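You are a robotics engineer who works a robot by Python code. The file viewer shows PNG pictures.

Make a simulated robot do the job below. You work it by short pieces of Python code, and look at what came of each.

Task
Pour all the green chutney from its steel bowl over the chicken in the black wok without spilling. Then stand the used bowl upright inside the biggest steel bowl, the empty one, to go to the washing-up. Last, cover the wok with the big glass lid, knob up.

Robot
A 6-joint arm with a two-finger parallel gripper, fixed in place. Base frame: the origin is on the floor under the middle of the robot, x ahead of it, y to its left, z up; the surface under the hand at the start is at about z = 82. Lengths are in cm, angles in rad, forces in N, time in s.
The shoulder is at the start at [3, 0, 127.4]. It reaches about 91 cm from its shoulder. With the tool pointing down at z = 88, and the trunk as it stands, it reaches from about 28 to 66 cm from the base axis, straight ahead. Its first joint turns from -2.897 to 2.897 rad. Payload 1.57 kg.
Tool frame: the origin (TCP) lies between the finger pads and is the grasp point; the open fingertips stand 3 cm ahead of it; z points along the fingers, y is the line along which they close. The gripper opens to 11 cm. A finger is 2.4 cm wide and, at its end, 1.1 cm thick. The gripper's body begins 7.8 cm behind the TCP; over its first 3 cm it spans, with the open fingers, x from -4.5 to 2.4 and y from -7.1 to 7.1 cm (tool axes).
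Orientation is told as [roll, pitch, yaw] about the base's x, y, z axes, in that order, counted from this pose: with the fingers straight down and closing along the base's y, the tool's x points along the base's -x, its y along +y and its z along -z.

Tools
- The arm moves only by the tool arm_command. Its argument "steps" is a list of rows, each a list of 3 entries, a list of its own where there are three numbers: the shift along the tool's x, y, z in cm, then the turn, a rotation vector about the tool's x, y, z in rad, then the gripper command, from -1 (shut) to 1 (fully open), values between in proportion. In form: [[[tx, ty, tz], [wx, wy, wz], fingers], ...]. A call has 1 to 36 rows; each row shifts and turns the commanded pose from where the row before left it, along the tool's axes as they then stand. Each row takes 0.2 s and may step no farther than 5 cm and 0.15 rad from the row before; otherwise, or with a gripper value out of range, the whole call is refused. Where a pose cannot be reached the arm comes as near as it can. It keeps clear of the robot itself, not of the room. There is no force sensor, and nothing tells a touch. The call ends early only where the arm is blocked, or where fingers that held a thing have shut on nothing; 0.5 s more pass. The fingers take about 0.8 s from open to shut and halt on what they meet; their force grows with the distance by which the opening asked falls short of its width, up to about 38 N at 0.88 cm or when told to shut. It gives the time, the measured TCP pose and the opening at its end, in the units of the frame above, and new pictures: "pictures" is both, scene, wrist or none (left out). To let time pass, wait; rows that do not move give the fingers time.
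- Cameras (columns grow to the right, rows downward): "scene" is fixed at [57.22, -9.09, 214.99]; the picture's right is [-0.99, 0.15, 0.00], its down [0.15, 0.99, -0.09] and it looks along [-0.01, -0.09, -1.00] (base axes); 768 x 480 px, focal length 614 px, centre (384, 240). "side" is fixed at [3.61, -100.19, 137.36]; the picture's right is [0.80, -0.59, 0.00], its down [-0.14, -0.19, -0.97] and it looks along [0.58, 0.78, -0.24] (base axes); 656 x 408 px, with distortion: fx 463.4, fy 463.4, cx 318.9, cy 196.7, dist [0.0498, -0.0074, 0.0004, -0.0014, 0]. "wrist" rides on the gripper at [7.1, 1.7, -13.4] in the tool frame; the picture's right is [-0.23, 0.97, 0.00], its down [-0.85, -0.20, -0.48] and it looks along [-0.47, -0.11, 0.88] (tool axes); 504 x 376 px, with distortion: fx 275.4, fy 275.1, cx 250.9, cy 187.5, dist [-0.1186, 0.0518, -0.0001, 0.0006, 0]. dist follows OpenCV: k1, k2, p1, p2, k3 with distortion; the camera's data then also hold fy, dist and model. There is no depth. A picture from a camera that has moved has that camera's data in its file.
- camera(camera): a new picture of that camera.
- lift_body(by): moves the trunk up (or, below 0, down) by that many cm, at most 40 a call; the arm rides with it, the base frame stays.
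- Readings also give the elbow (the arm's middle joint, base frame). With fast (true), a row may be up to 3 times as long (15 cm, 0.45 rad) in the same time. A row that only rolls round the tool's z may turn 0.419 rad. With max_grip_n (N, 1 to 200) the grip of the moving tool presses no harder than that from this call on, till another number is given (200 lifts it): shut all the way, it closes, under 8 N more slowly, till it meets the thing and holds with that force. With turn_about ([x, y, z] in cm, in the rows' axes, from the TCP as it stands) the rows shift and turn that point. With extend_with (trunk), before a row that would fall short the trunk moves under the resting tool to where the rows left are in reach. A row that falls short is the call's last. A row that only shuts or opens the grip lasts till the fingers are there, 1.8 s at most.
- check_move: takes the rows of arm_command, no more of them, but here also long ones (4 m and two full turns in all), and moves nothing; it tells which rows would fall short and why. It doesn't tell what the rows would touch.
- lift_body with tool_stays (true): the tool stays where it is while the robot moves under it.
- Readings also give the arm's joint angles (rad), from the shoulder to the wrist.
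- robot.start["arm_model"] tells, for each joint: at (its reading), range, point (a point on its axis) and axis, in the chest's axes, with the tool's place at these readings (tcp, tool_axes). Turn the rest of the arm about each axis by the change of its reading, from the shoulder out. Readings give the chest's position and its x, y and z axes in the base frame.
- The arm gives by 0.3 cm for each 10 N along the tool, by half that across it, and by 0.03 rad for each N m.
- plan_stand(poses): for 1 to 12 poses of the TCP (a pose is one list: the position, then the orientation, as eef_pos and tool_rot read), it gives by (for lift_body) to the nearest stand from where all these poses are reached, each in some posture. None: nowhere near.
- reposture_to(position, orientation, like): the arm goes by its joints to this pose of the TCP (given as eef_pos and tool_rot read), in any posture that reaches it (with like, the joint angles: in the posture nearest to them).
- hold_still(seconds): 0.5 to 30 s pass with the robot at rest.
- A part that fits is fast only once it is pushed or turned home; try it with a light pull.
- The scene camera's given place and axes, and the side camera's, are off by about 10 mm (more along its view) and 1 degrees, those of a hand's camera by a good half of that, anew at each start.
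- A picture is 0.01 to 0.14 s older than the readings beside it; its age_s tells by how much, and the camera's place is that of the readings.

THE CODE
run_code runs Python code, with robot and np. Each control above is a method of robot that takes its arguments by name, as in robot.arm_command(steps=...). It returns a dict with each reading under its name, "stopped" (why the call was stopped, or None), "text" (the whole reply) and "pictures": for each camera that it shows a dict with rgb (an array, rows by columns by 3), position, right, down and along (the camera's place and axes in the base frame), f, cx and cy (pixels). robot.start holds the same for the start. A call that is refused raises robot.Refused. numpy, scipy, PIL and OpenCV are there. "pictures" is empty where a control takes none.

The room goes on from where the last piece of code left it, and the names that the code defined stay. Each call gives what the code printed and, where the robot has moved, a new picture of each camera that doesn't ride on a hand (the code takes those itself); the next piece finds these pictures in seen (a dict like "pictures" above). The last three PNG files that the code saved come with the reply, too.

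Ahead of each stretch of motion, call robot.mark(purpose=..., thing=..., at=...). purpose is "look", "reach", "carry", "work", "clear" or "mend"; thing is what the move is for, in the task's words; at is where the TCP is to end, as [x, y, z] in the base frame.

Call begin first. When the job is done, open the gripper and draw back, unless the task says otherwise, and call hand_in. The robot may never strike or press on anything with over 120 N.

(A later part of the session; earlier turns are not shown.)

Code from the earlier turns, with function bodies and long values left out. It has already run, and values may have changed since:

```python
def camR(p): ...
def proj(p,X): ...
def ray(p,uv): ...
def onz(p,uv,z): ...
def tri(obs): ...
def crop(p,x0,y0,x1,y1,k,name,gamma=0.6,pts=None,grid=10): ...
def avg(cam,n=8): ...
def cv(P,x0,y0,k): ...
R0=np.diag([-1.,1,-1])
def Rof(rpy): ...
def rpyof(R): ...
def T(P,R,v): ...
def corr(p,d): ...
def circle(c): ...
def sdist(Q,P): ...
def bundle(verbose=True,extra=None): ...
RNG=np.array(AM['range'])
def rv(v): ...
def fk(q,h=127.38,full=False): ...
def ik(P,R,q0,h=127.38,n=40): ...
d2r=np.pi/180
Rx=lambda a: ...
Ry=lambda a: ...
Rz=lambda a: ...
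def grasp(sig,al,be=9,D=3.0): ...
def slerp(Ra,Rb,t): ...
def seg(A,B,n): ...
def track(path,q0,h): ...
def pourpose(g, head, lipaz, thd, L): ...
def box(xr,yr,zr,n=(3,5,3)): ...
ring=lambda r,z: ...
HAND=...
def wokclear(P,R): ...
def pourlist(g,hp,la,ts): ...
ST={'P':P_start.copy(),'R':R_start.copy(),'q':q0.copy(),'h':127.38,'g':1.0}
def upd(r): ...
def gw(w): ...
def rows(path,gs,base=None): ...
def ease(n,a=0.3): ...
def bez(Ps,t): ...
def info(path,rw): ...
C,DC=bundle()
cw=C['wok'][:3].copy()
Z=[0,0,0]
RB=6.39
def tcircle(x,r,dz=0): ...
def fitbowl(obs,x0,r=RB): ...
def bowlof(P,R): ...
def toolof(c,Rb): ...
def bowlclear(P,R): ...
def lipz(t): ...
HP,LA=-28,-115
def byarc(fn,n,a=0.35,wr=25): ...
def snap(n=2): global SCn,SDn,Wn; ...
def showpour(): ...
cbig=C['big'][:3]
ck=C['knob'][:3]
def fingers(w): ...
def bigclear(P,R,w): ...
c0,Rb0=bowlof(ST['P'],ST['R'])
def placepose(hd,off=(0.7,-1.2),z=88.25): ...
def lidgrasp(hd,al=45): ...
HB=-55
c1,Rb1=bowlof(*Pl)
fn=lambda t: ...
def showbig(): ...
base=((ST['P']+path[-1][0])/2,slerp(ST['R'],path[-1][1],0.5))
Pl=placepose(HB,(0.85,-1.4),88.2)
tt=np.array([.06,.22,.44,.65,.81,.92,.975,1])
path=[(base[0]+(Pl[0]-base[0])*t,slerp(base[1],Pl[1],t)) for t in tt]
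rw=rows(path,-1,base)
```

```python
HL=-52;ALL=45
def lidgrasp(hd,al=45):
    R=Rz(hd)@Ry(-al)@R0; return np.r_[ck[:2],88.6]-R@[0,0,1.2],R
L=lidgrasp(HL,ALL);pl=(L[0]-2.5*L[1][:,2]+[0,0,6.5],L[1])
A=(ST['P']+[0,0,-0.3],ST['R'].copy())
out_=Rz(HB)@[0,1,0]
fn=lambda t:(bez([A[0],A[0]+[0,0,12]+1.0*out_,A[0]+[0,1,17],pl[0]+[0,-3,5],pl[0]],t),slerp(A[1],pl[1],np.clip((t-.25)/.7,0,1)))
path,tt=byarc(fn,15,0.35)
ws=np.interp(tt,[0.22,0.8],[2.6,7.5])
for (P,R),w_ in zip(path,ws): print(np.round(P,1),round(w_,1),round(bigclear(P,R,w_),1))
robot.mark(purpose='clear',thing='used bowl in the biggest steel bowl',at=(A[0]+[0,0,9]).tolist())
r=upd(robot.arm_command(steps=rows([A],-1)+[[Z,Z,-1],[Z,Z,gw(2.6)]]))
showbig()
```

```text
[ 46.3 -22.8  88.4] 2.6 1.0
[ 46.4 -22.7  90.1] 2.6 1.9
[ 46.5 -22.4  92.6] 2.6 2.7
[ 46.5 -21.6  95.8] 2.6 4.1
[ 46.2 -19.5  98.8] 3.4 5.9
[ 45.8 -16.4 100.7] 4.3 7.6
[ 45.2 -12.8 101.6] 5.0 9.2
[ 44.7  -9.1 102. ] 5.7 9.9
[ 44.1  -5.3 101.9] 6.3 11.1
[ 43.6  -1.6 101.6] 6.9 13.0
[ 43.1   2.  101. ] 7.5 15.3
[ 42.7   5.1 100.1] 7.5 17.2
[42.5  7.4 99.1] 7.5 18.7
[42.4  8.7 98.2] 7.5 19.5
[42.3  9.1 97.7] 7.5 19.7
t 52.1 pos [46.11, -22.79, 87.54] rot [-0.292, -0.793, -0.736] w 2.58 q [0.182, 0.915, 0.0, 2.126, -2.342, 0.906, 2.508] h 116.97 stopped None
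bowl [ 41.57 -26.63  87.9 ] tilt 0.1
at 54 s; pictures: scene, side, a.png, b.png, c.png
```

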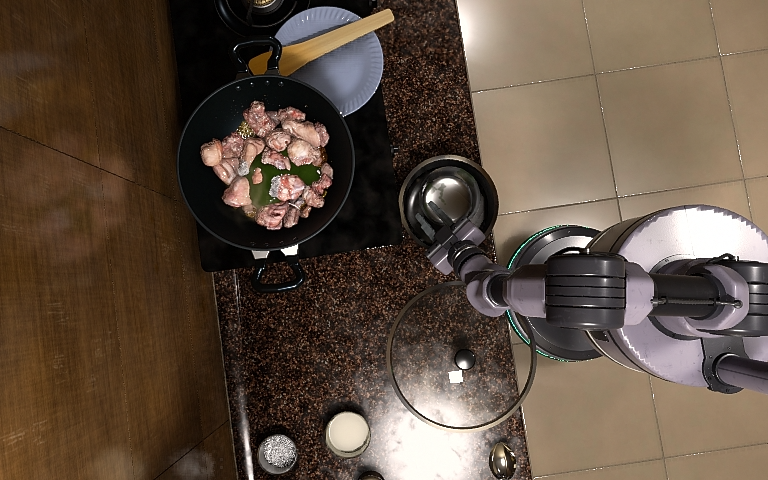

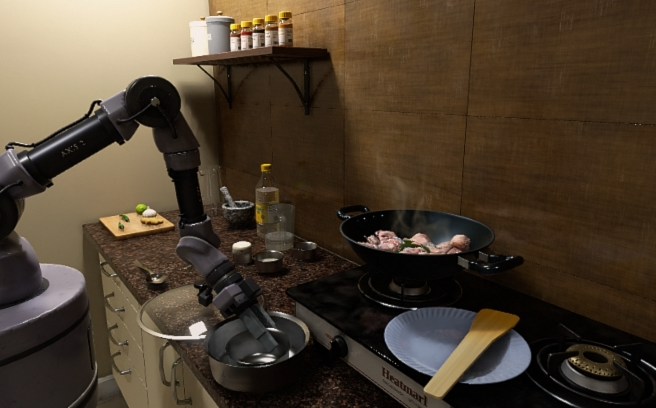

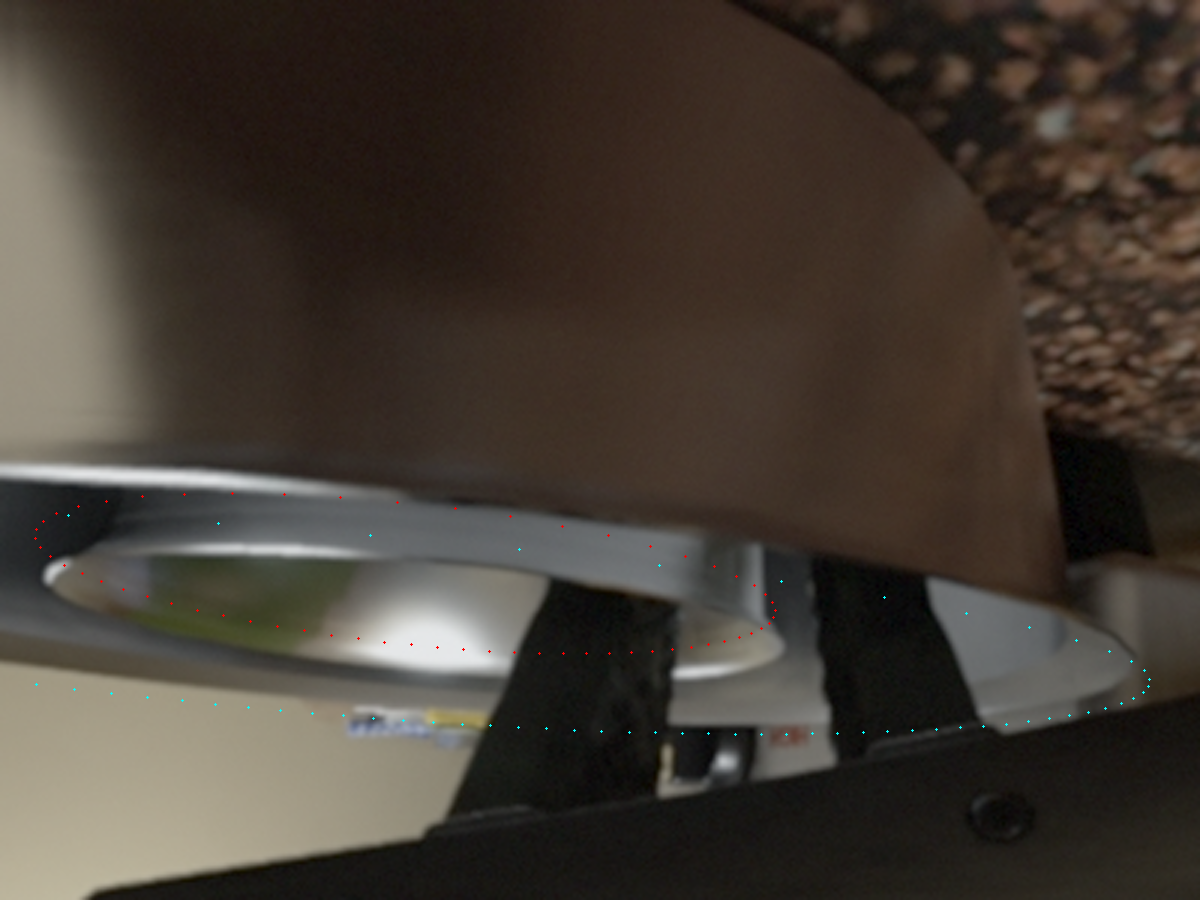

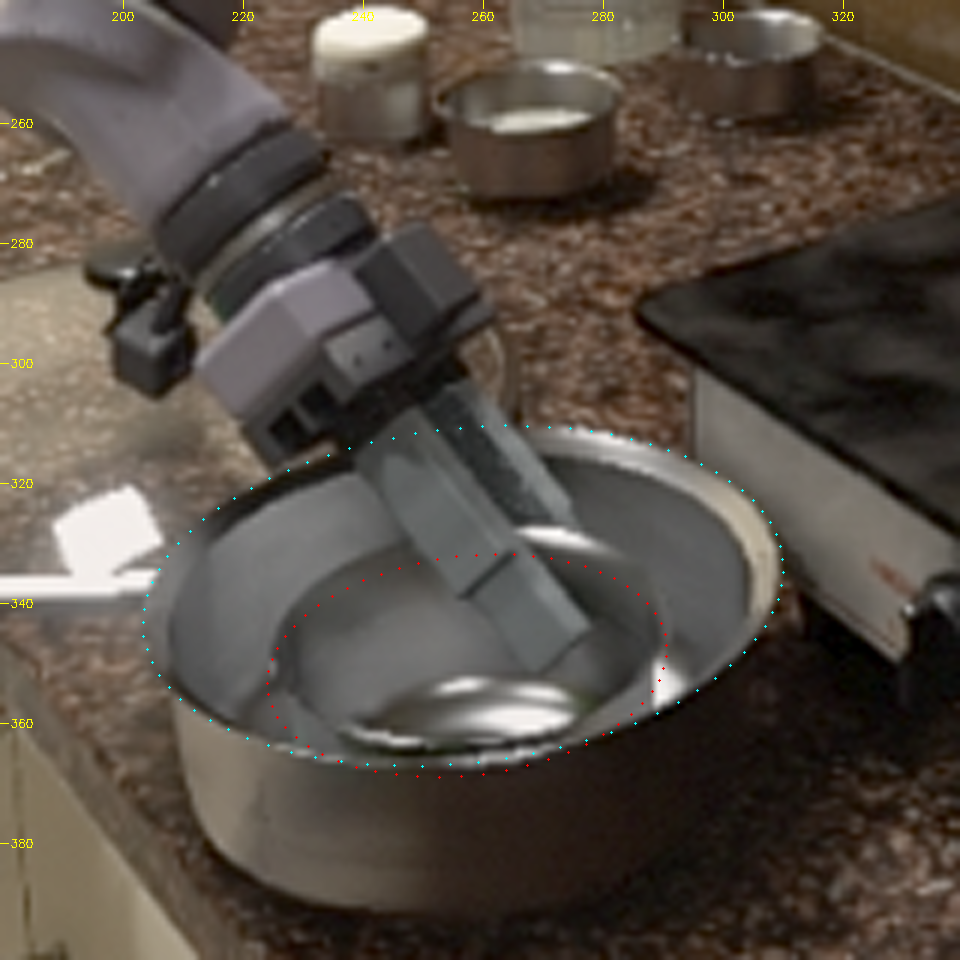

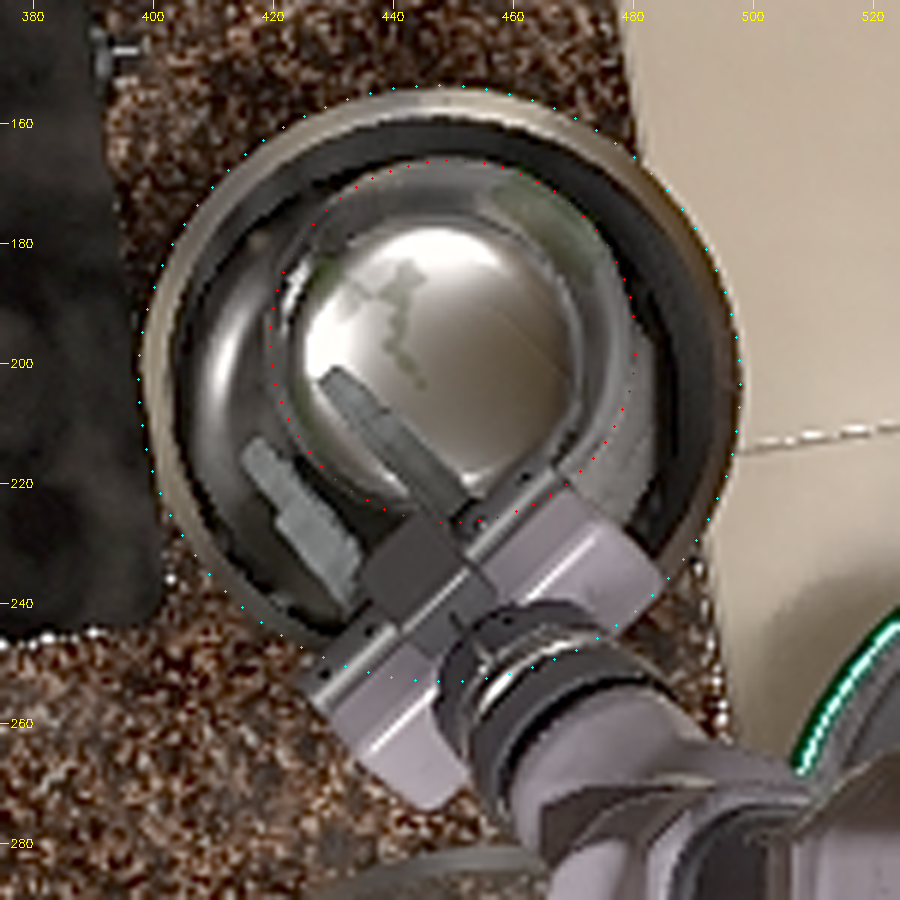

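```python
A=(ST['P'].copy(),ST['R'].copy())
fn=lambda t:(bez([A[0],A[0]+[0,0,12]+2.0*out_,A[0]+[1,1,17],pl[0]+[0,-3,5],pl[0]],t),slerp(A[1],pl[1],np.clip((t-.25)/.7,0,1)))
path,tt=byarc(fn,15,0.38)
ws=np.interp(tt,[0.22,0.8],[2.6,7.5])
print(np.round([bigclear(P,R,w_) for (P,R),w_ in zip(path,ws)],1))
rw=rows(path,[gw(w_) for w_ in ws]);info(path,rw);c=robot.check_move(steps=rw)['text'];print(c)
assert 'every row' in c
robot.mark(purpose='reach',thing='knob of the big glass lid',at=L[0].tolist())
r=upd(robot.arm_command(steps=rw));CMD=path[-1]
snap(2);W6=Wn
ov=lambda cam:[(proj(cam,circle(C['knob'])[::6]),(255,0,0)),(proj(cam,circle(C['lid'])),(0,255,255)),(proj(cam,circle(C['big'])[::3]),(0,255,255)),(proj(cam,[[*ck[:2],z] for z in range(84,91)]),(255,255,0))]
crop(Wn,0,0,504,376,3,'a.png',grid=20,pts=ov(Wn))
crop(Wn,160,0,300,130,8,'b.png',grid=10,pts=ov(Wn))
crop(SDn,120,220,320,400,6,'c.png',grid=20)
```

```text
[ 0.9  1.6  2.2  3.4  5.3  7.2  9.   9.8 11.1 13.1 15.4 17.3 18.8 19.5 19.7]
n 15 max step 3.87 0.033 ikerr 0.0001 max dq [0.11 0.1  0.   0.04 0.12 0.03 0.1 ] min bend 0.81 end [-0.67  0.59  0.    2.2  -1.5   0.99  2.4 ]
every row is in reach
t 57.4 pos [42.49, 9.08, 97.76] rot [0.0, -0.786, -0.913] w 7.51 q [-0.665, 0.599, 0.0, 2.187, -1.496, 0.993, 2.395] h 116.98 stopped None
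at 57 s; pictures: scene, side, a.png, b.png, c.png
```

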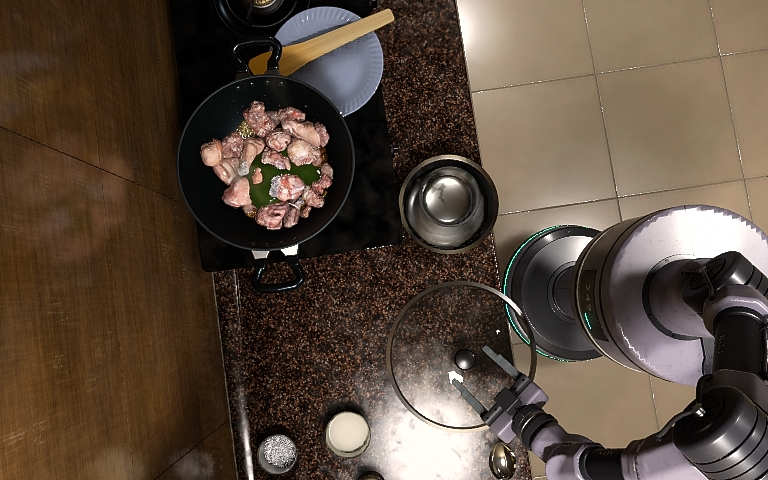

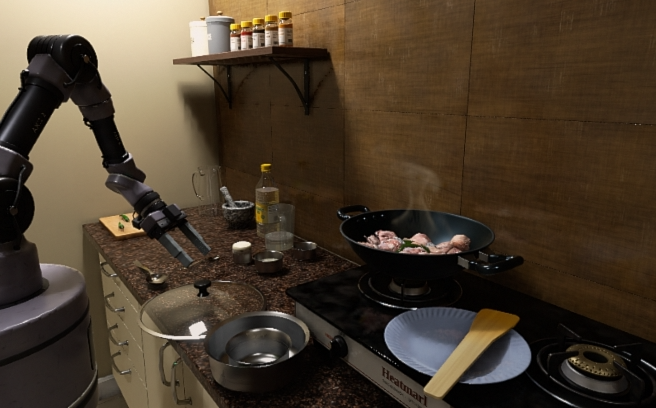

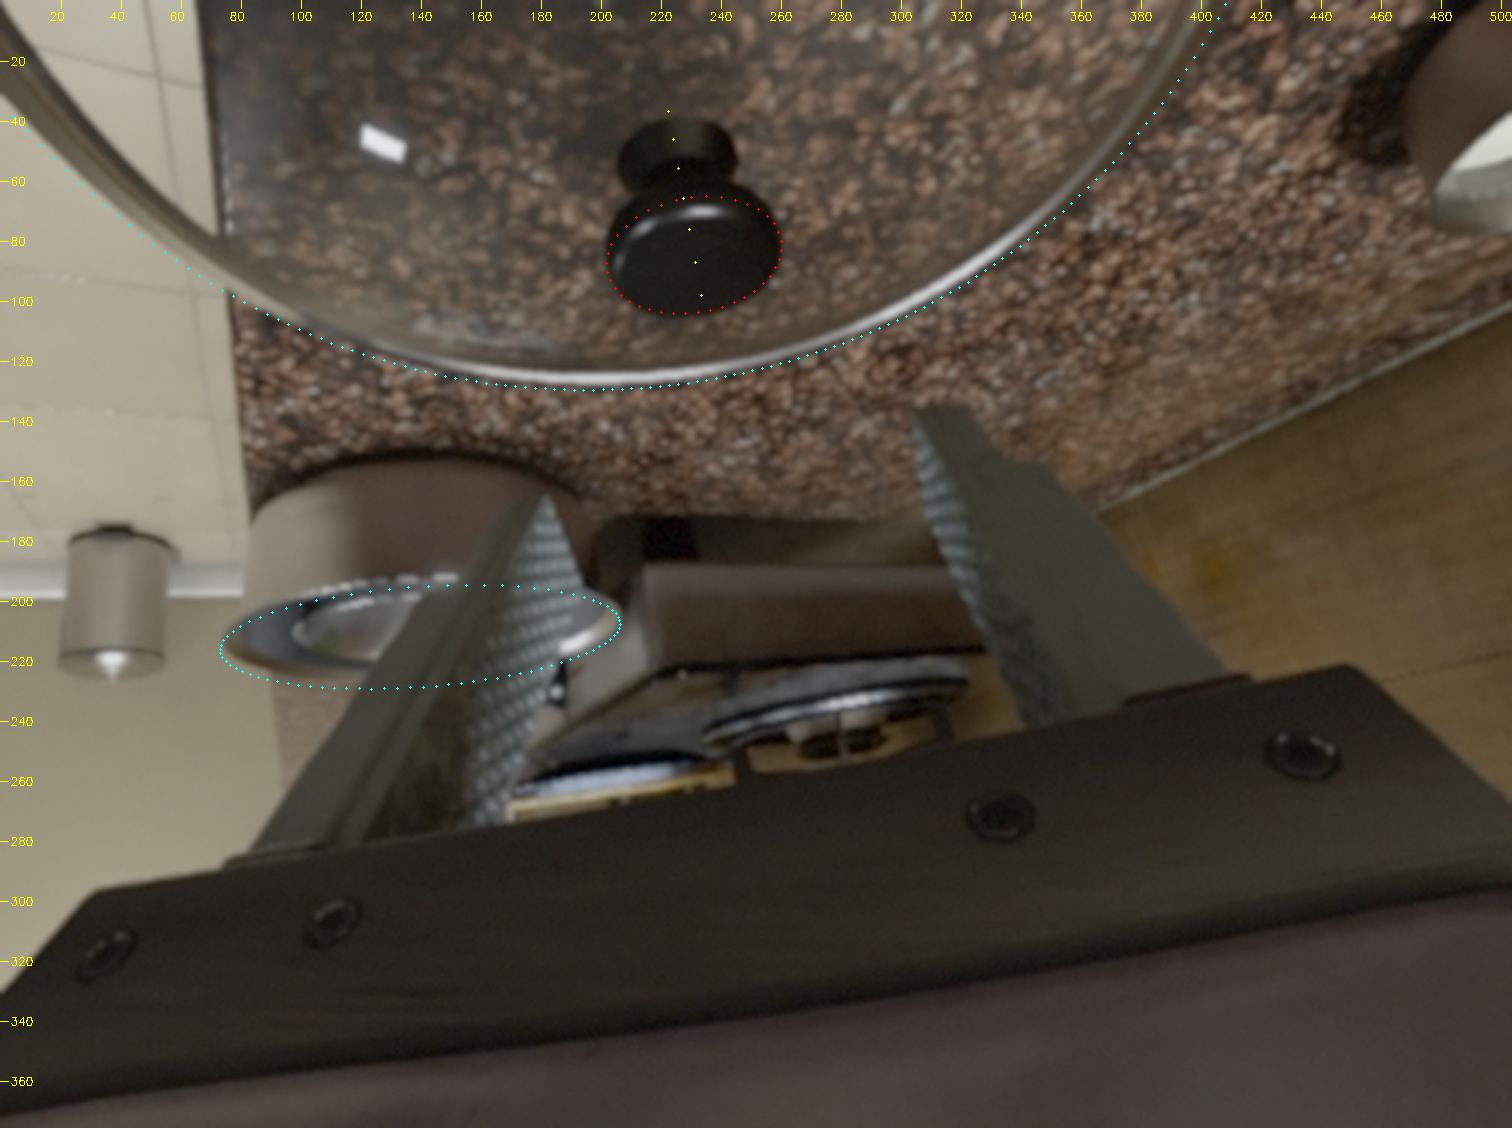

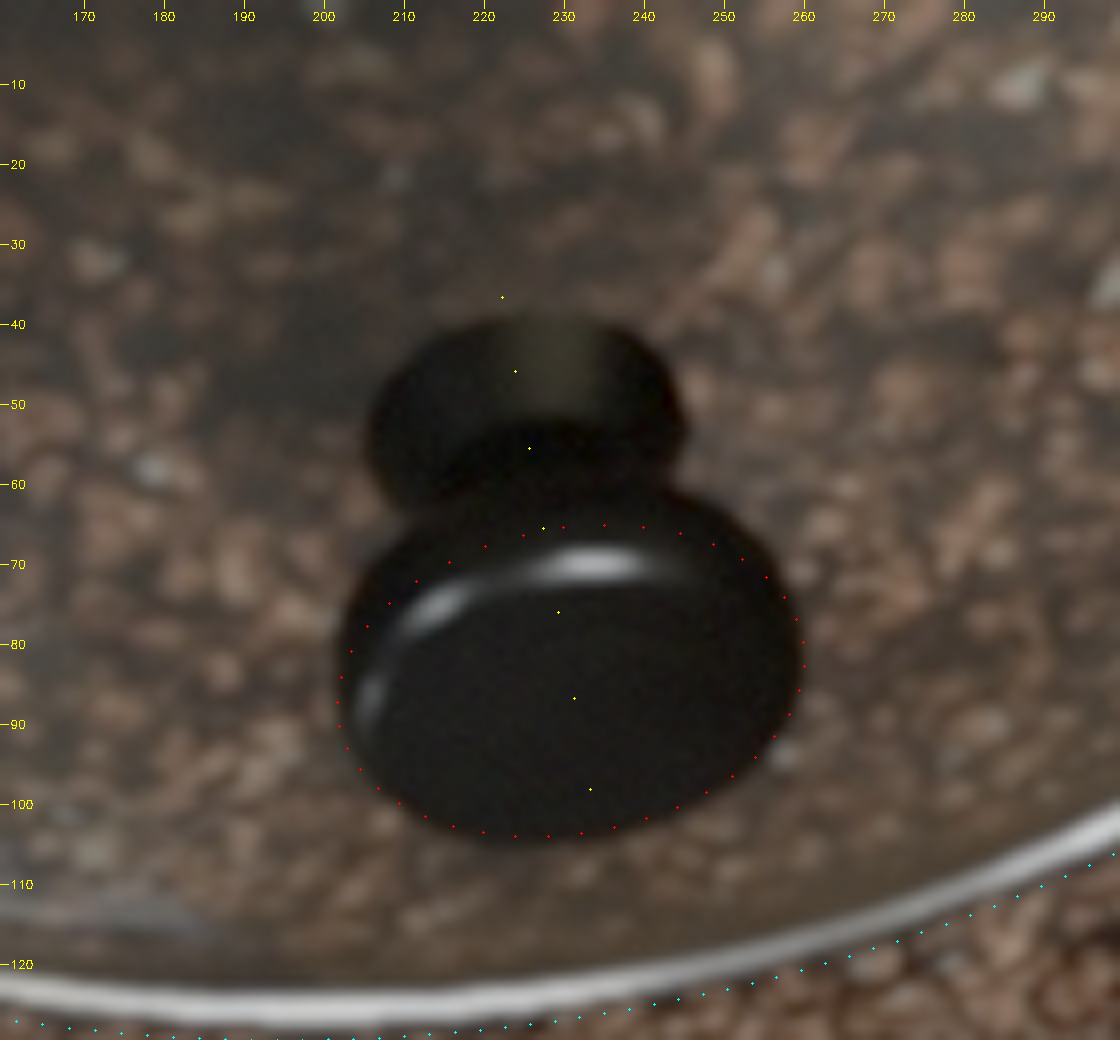

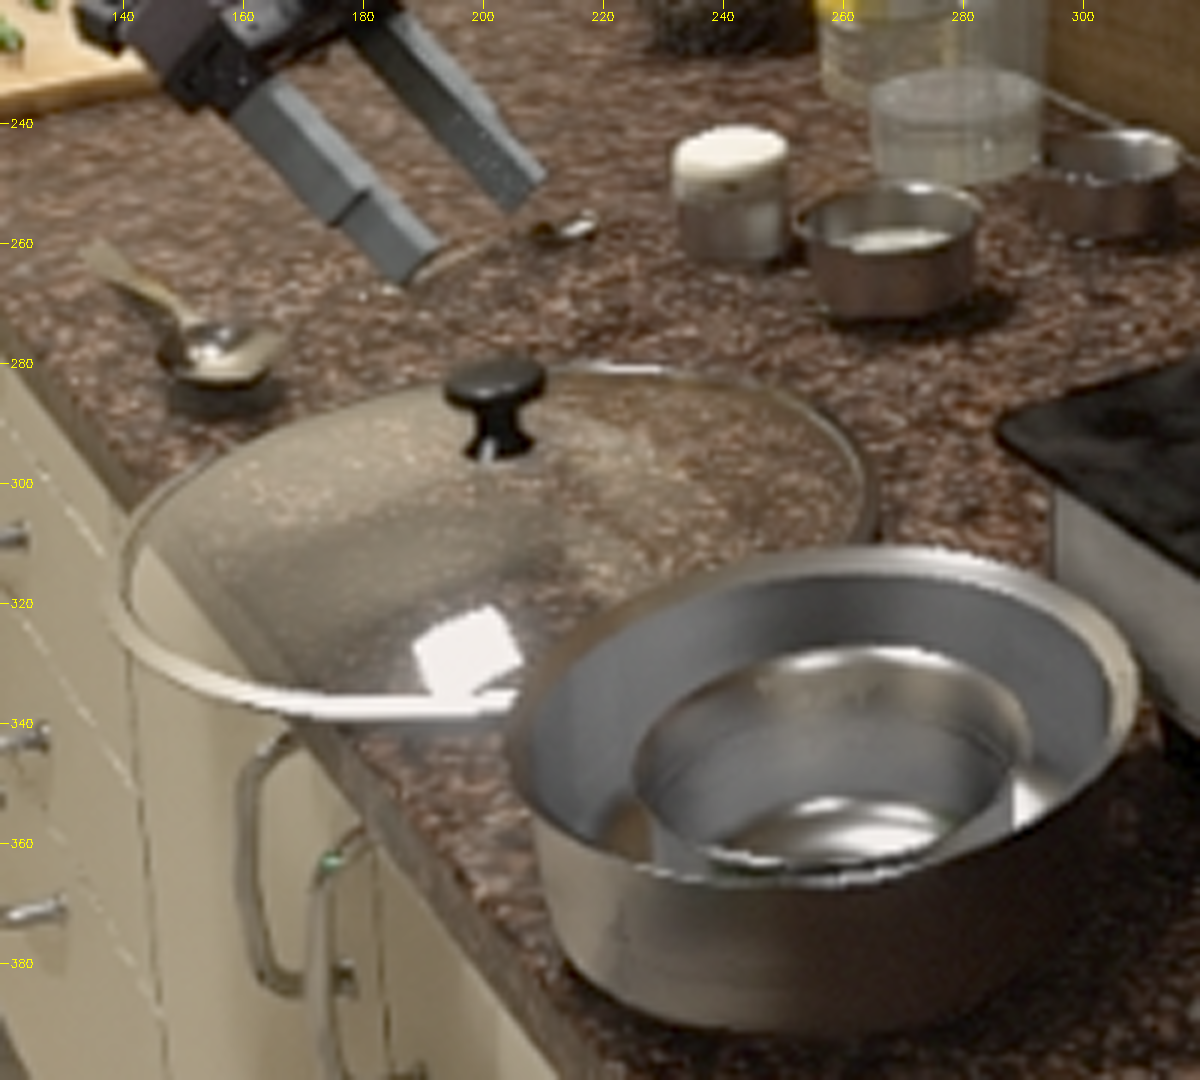

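```python
def basep(): return ((ST['P']+CMD[0])/2,slerp(ST['R'],CMD[1],0.5))
base=basep();L=(L[0]+[0,0,-0.1],L[1])
ts=ease(8,0.4)
path=[(bez([base[0],L[0]+[0,0,3]-1.0*L[1][:,2],L[0]],t),slerp(base[1],L[1],t)) for t in ts]
rw=rows(path,np.interp(ts,[0,1],[gw(7.5),gw(6.2)]),base);info(path,rw)
rw+=[[Z,Z,gw(5.4)],[Z,Z,gw(4.6)],[Z,Z,-1]]
r=upd(robot.arm_command(steps=rw));CMD=path[-1];print(L[0])
snap(2);W7=Wn;S7=(ST['P'].copy(),ST['R'].copy())
crop(Wn,0,0,504,376,3,'a.png',grid=20,pts=ov(Wn))
crop(SDn,120,220,320,400,6,'b.png',grid=20)
crop(SCn,375,270,555,450,5,'c.png',grid=20,pts=ov(SCn))
```

```text
n 8 max step 1.53 0.0 ikerr 0.0001 max dq [0.01 0.04 0.   0.01 0.04 0.01 0.05] min bend 0.92 end [-0.62  0.84  0.    2.14 -1.7   0.92  2.67]
t 60.8 pos [43.49, 7.69, 89.34] rot [0.006, -0.784, -0.913] w 4.34 q [-0.618, 0.84, 0.0, 2.142, -1.702, 0.92, 2.677] h 116.98 stopped None
[43.43697455  7.67349859 89.34852814]
at 61 s; pictures: scene, side, a.png, b.png, c.png
```

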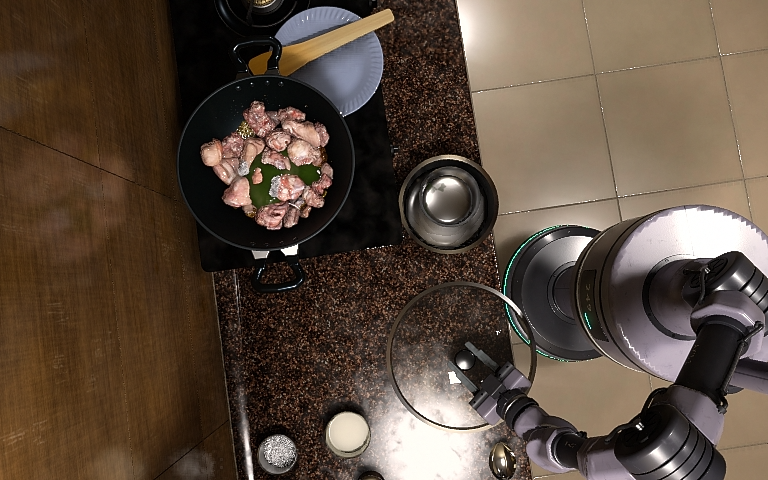

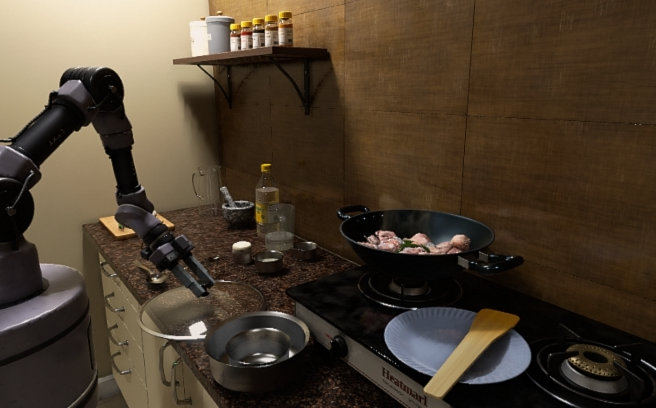

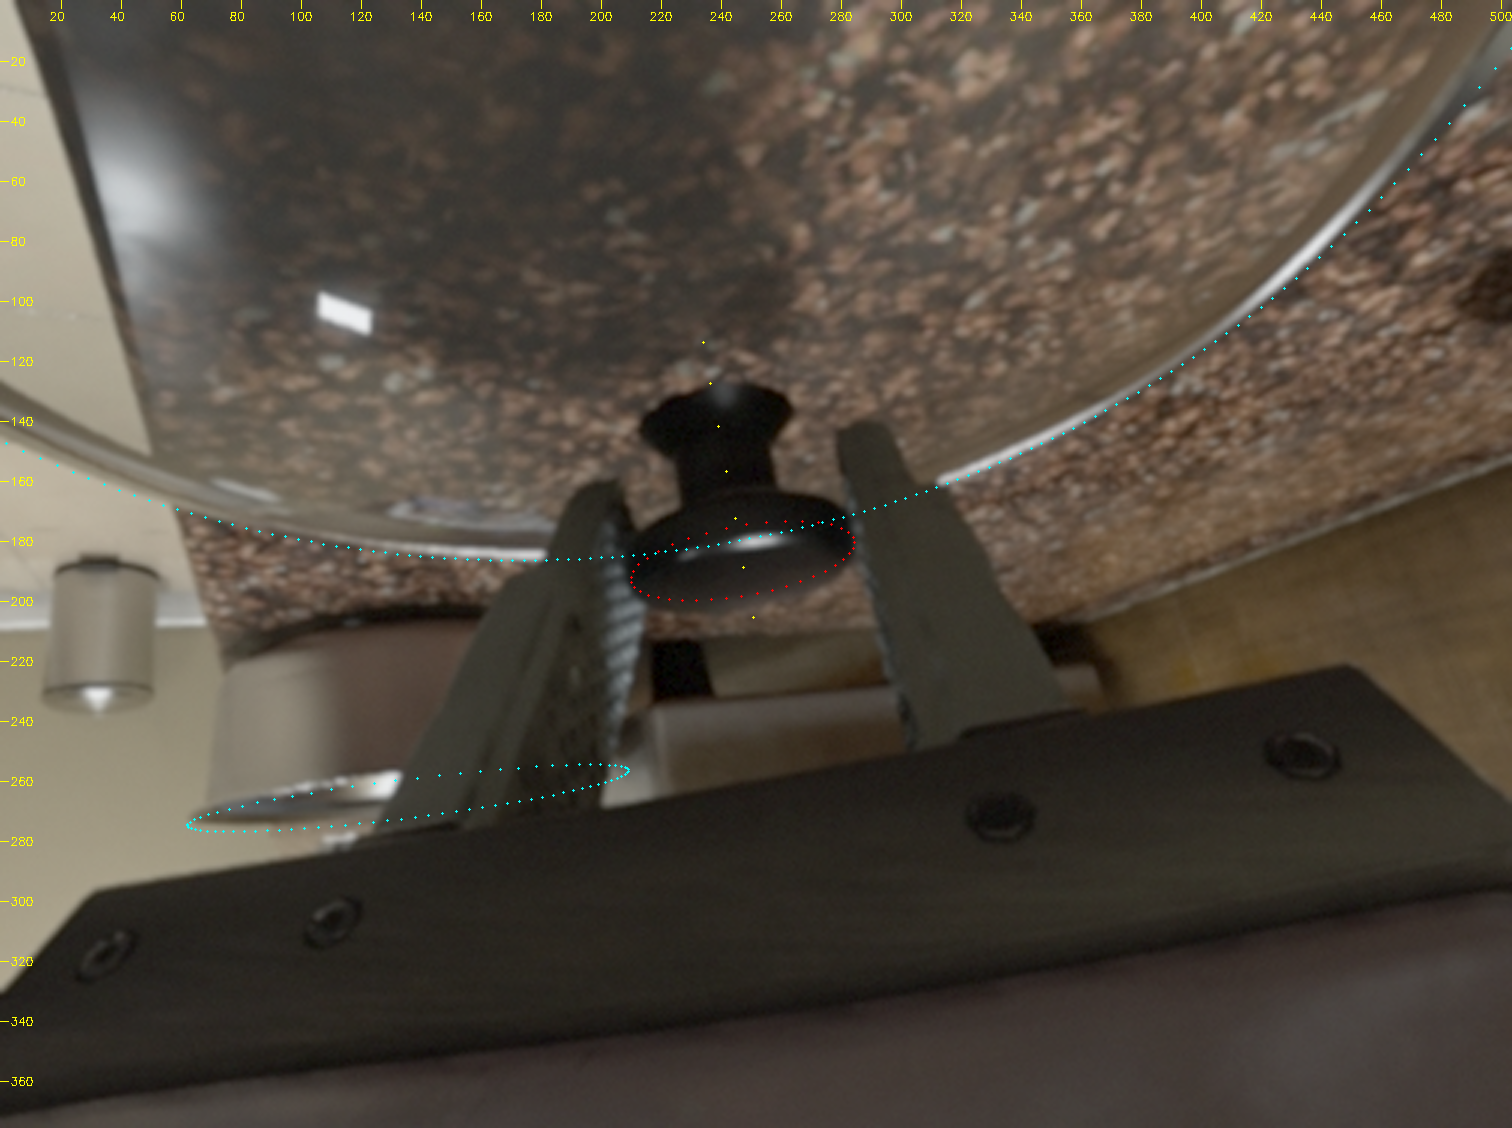

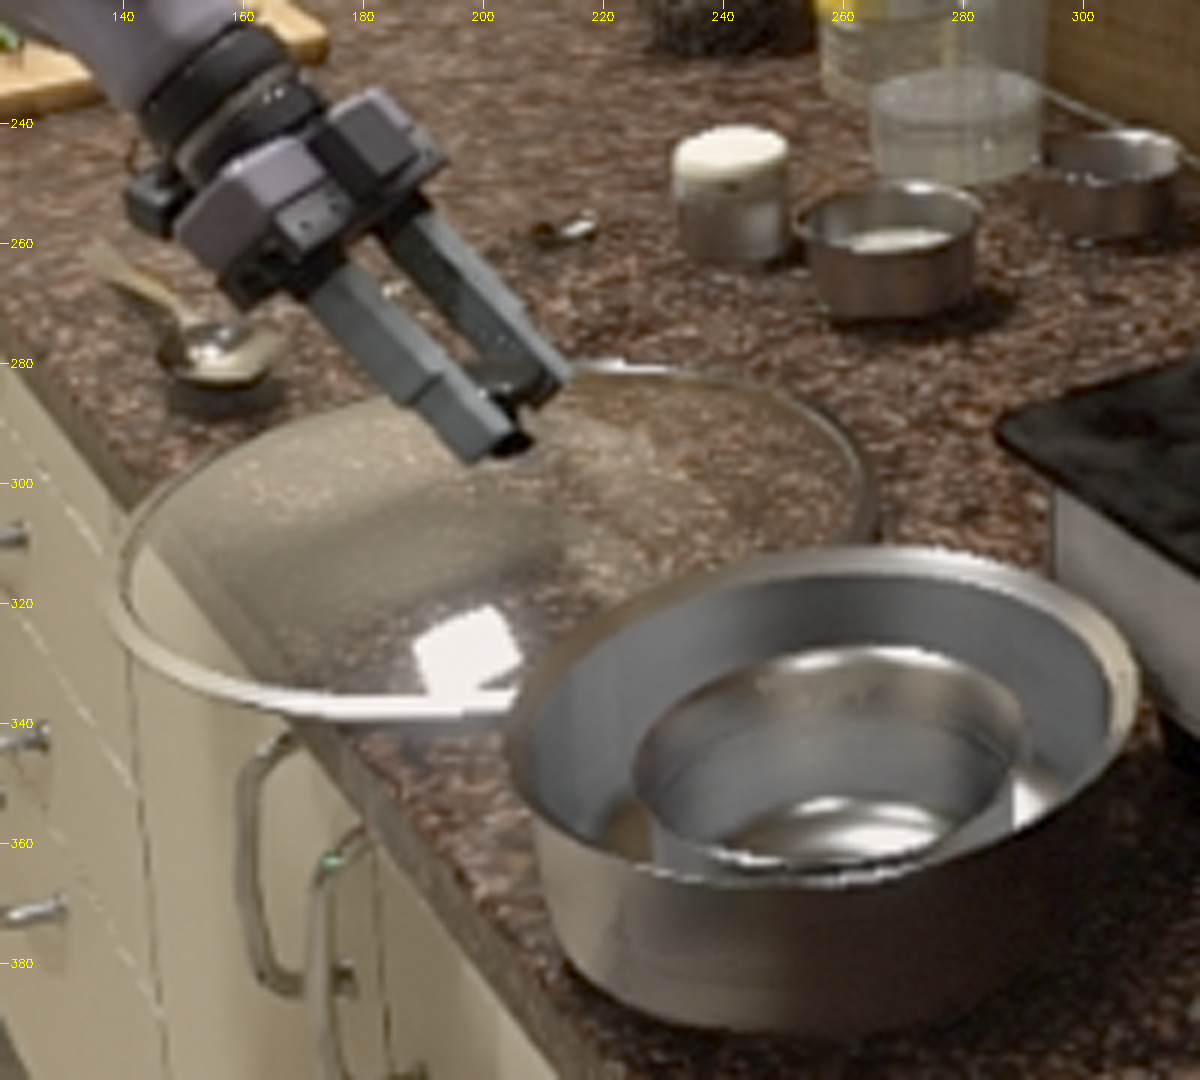

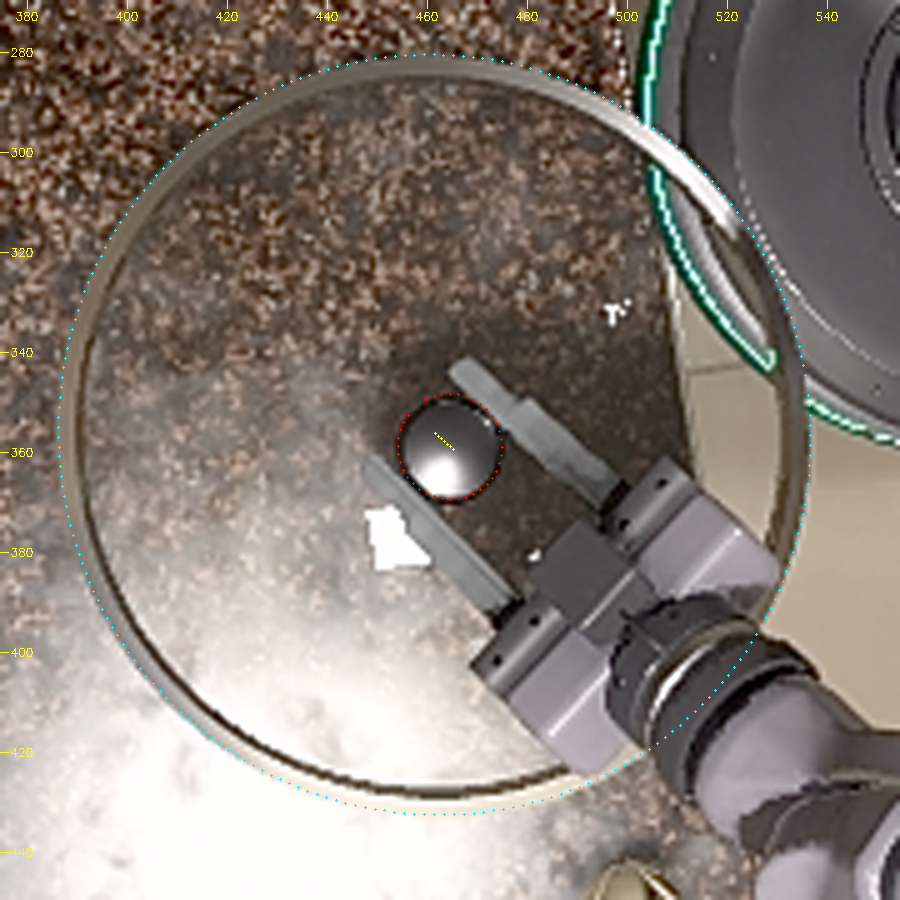

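```python
cl=C['lid'][:3]; cl=np.r_[ck[:2],cl[2]]
gl=(Rz(HL).T@(CMD[0]-cl),Rz(HL).T@CMD[1])
def lidtool(c,Rb): return c+Rb@gl[0],Rb@gl[1]
def lidof(P,R): Rb=R@gl[1].T; return P-Rb@gl[0],Rb
HW=-28
F=lidtool(cw+[0,0,0.3],Rz(HW));print(F[0])
robot.mark(purpose='carry',thing='big glass lid onto the wok',at=F[0].tolist())
base=basep();ts=ease(6,0.5)
path=[(base[0]+np.array([0,0,6])*t,base[1]) for t in ts]
r=upd(robot.arm_command(steps=rows(path,-1,base)));CMD=path[-1];print(CMD[0])
snap(2)
def ovl(cam):
    c,Rb=lidof(ST['P'],ST['R'])
    return [(proj(cam,c+circle([0,0,0,16.05])[::2]@Rb.T),(255,0,0)),(proj(cam,c+circle([0,0,6.15,2.12])[::6]@Rb.T),(255,0,0))]
crop({'rgb':np.concatenate([W7['rgb'][90:260,100:400],Wn['rgb'][90:260,100:400]],0)},0,0,300,340,4,'a.png',grid=10)
crop(SDn,120,200,320,380,6,'b.png',grid=20,pts=ovl(SDn))
```

```text
[ 74.75750174 -34.61024775 114.73453284]
t 62.4 pos [43.6, 7.64, 95.29] rot [0.0, -0.784, -0.909] w 4.34 q [-0.614, 0.663, 0.0, 2.185, -1.581, 0.946, 2.48] h 116.98 stopped None
[43.46348727  7.68174929 95.34426407]
at 62 s; pictures: scene, side, a.png, b.png
```

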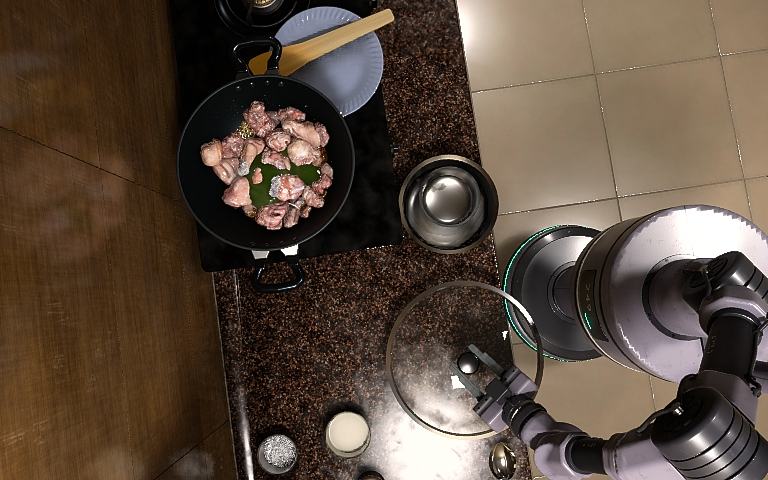

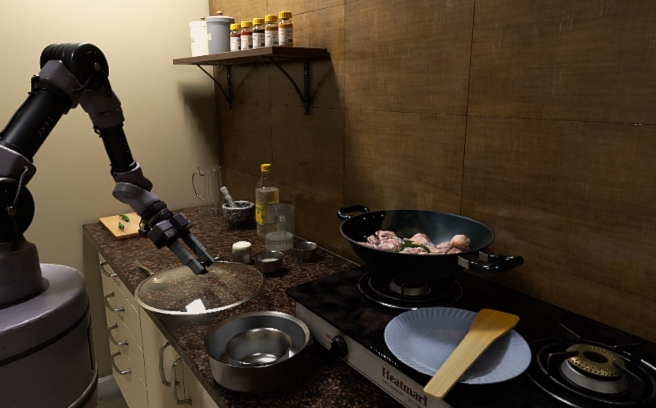

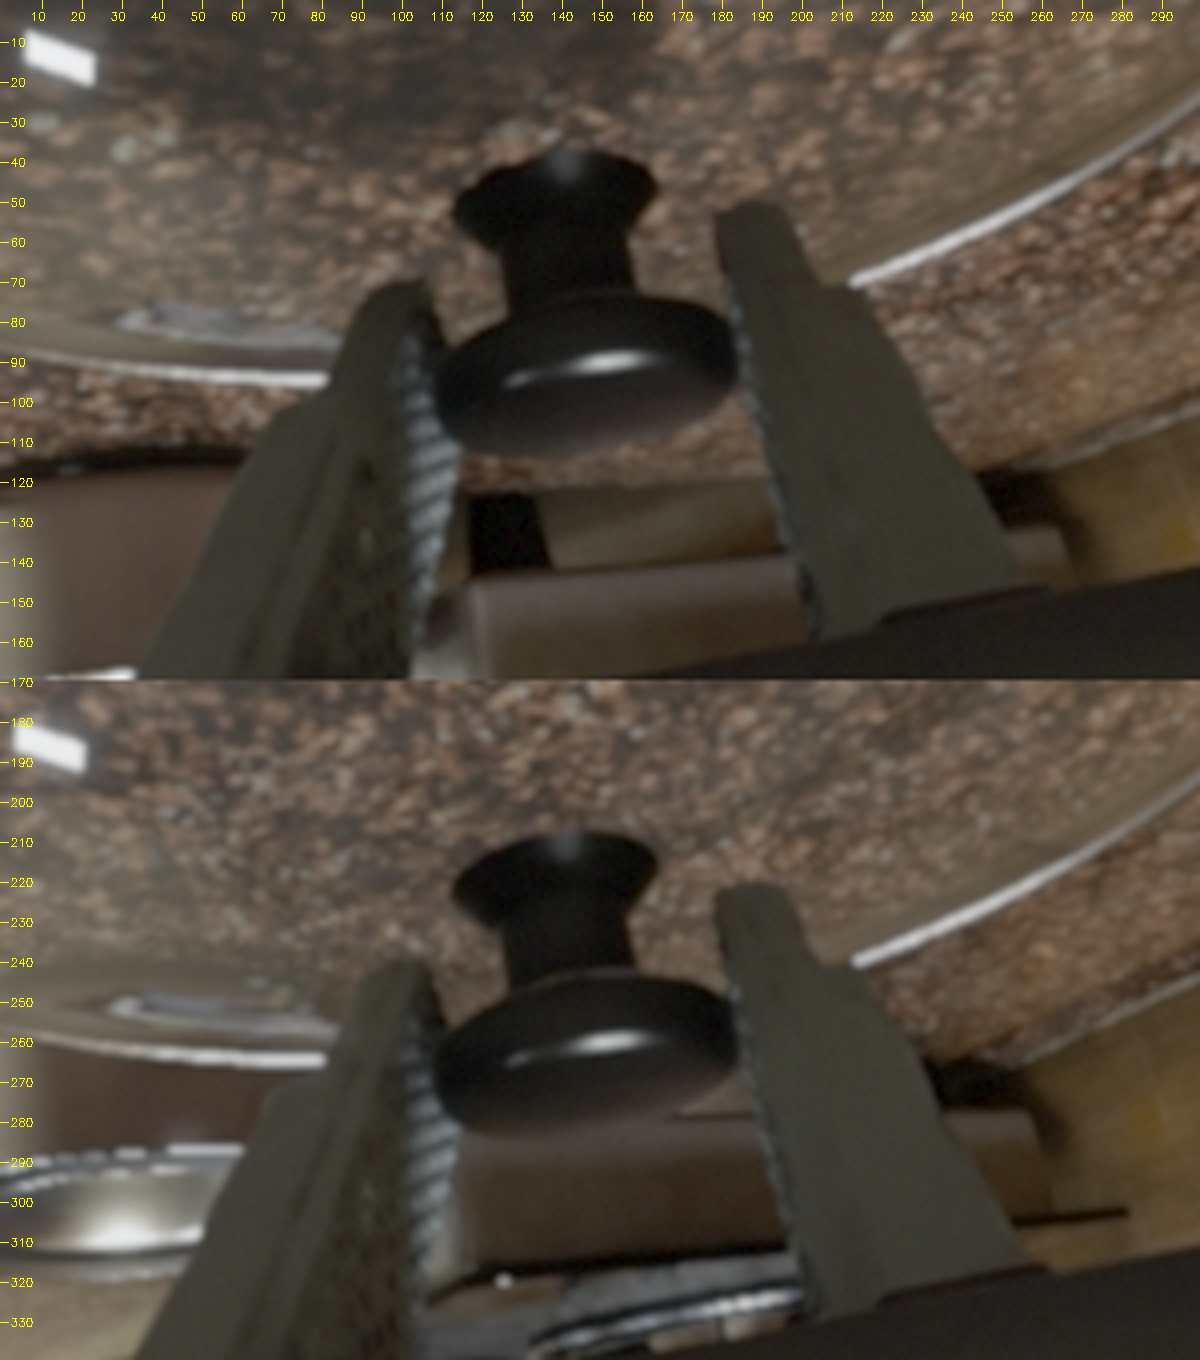

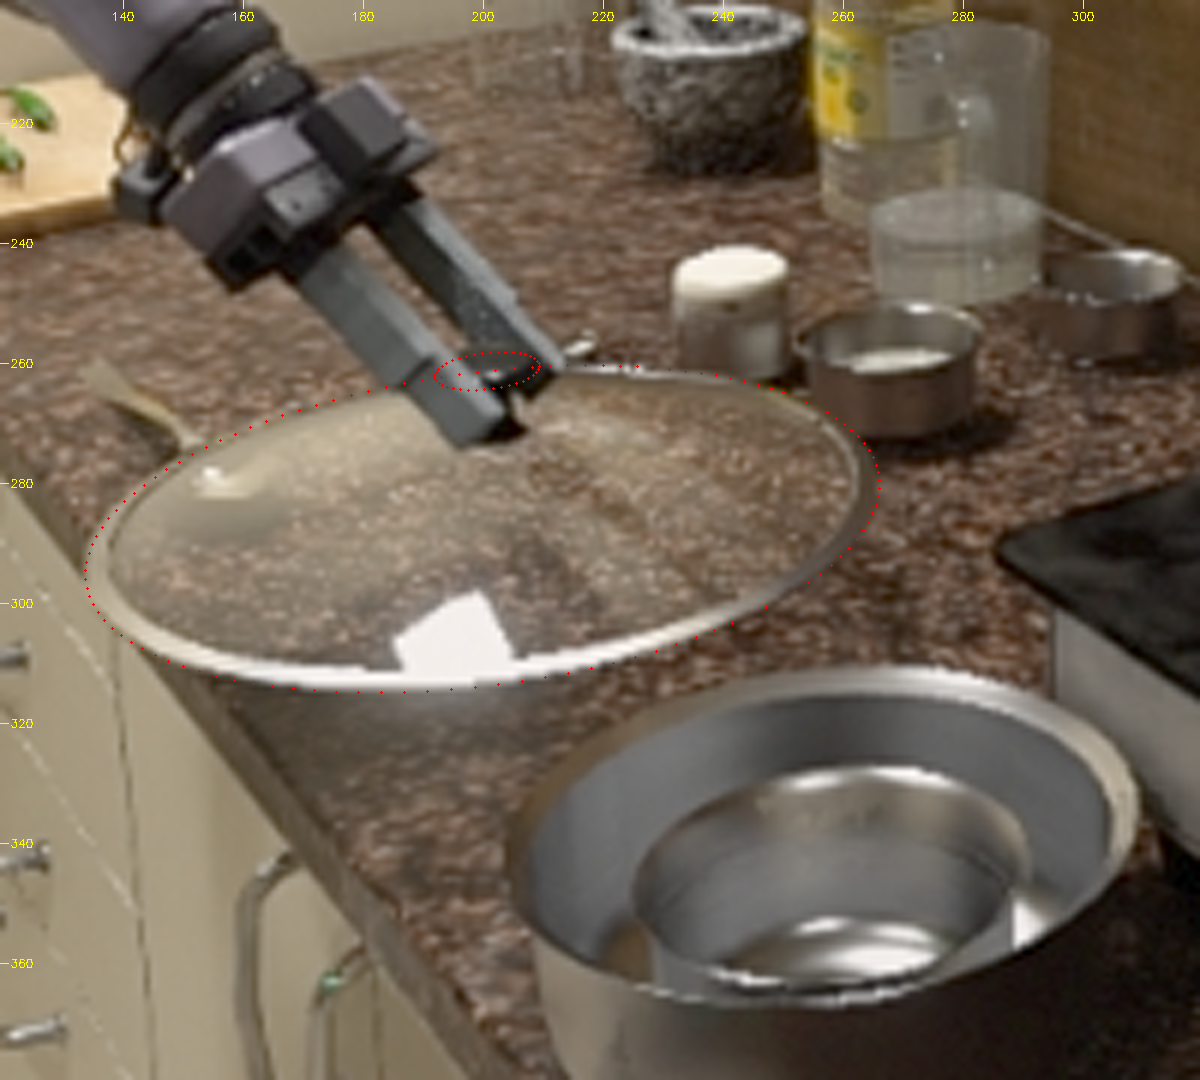

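```python
base=basep();c0,Rb0=lidof(*base);c1=cw+[0,0,2.8]
def lidclear(P,R):
    c,Rb=lidof(P,R);X=c+np.r_[circle([0,0,-0.9,16.1])[::4],circle([0,0,-0.9,10])[::8]]@Rb.T
    r=np.linalg.norm(X[:,:2]-cw[:2],axis=1)
    d1=np.hypot(np.maximum(r-16,0),np.maximum(X[:,2]-108,0))
    d2=np.sqrt(np.maximum(np.abs(X[:,0]-cw[0])-5.5,0)**2+np.maximum(np.abs(X[:,1]-cw[1])-24,0)**2+np.maximum(X[:,2]-108.5,0)**2)
    d3=np.hypot(np.maximum(np.linalg.norm(X[:,:2]-cbig[:2],axis=1)-10.4,0),np.maximum(X[:,2]-90,0))
    return min(d1.min(),d2.min(),d3.min())
fn=lambda t:lidtool(bez([c0,c0+[2,-1,26],[56,-12,118],c1+[-2,2,6],c1],t),slerp(Rb0,Rz(HW),t**2))
path,tt=byarc(fn,24,0.3);rw=rows(path,-1,base);Q=info(path,rw)
cl_=[lidclear(*p) for p in path];print(np.round(cl_,1),np.round(Q[:,3].min(),2))
c=robot.check_move(steps=rw)['text'];print(c)
assert 'every row' in c and min(cl_[:-4])>3
r=upd(robot.arm_command(steps=rw));CMD=path[-1];print(CMD[0])
snap(3)
def showlid():
    o2=lambda cam:ovl(cam)+[(proj(cam,circle(C['wok'])[::2]),(0,255,255))]
    crop(Wn,0,0,504,376,3,'a.png',grid=20,pts=o2(Wn))
    crop(SDn,325,160,535,290,7,'b.png',pts=o2(SDn))
    crop(SCn,160,55,375,270,6,'c.png',pts=o2(SCn))
showlid()
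```

```text
n 24 max step 3.69 0.039 ikerr 0.0001 max dq [0.08 0.09 0.   0.15 0.11 0.05 0.16] min bend 0.72 end [ 0.44  0.99  0.    0.65 -0.27  0.84 -0.14]
[ 5.6  5.5  5.5  6.3  8.1 10.5 10.7  8.5  5.9  3.7  3.2  4.3  5.1  5.6  5.9  6.   5.9  5.5  4.9  4.2  3.3  2.3  1.6  1.3] 0.65
every row is in reach
t 68.2 pos [75.1, -34.46, 117.04] rot [-0.008, -0.784, -0.482] w 4.34 q [0.433, 0.997, 0.0, 0.63, -0.288, 0.853, -0.141] h 117.11 stopped None
[ 74.75750174 -34.61024775 117.23453284]
at 68 s; pictures: scene, side, a.png, b.png, c.png
```

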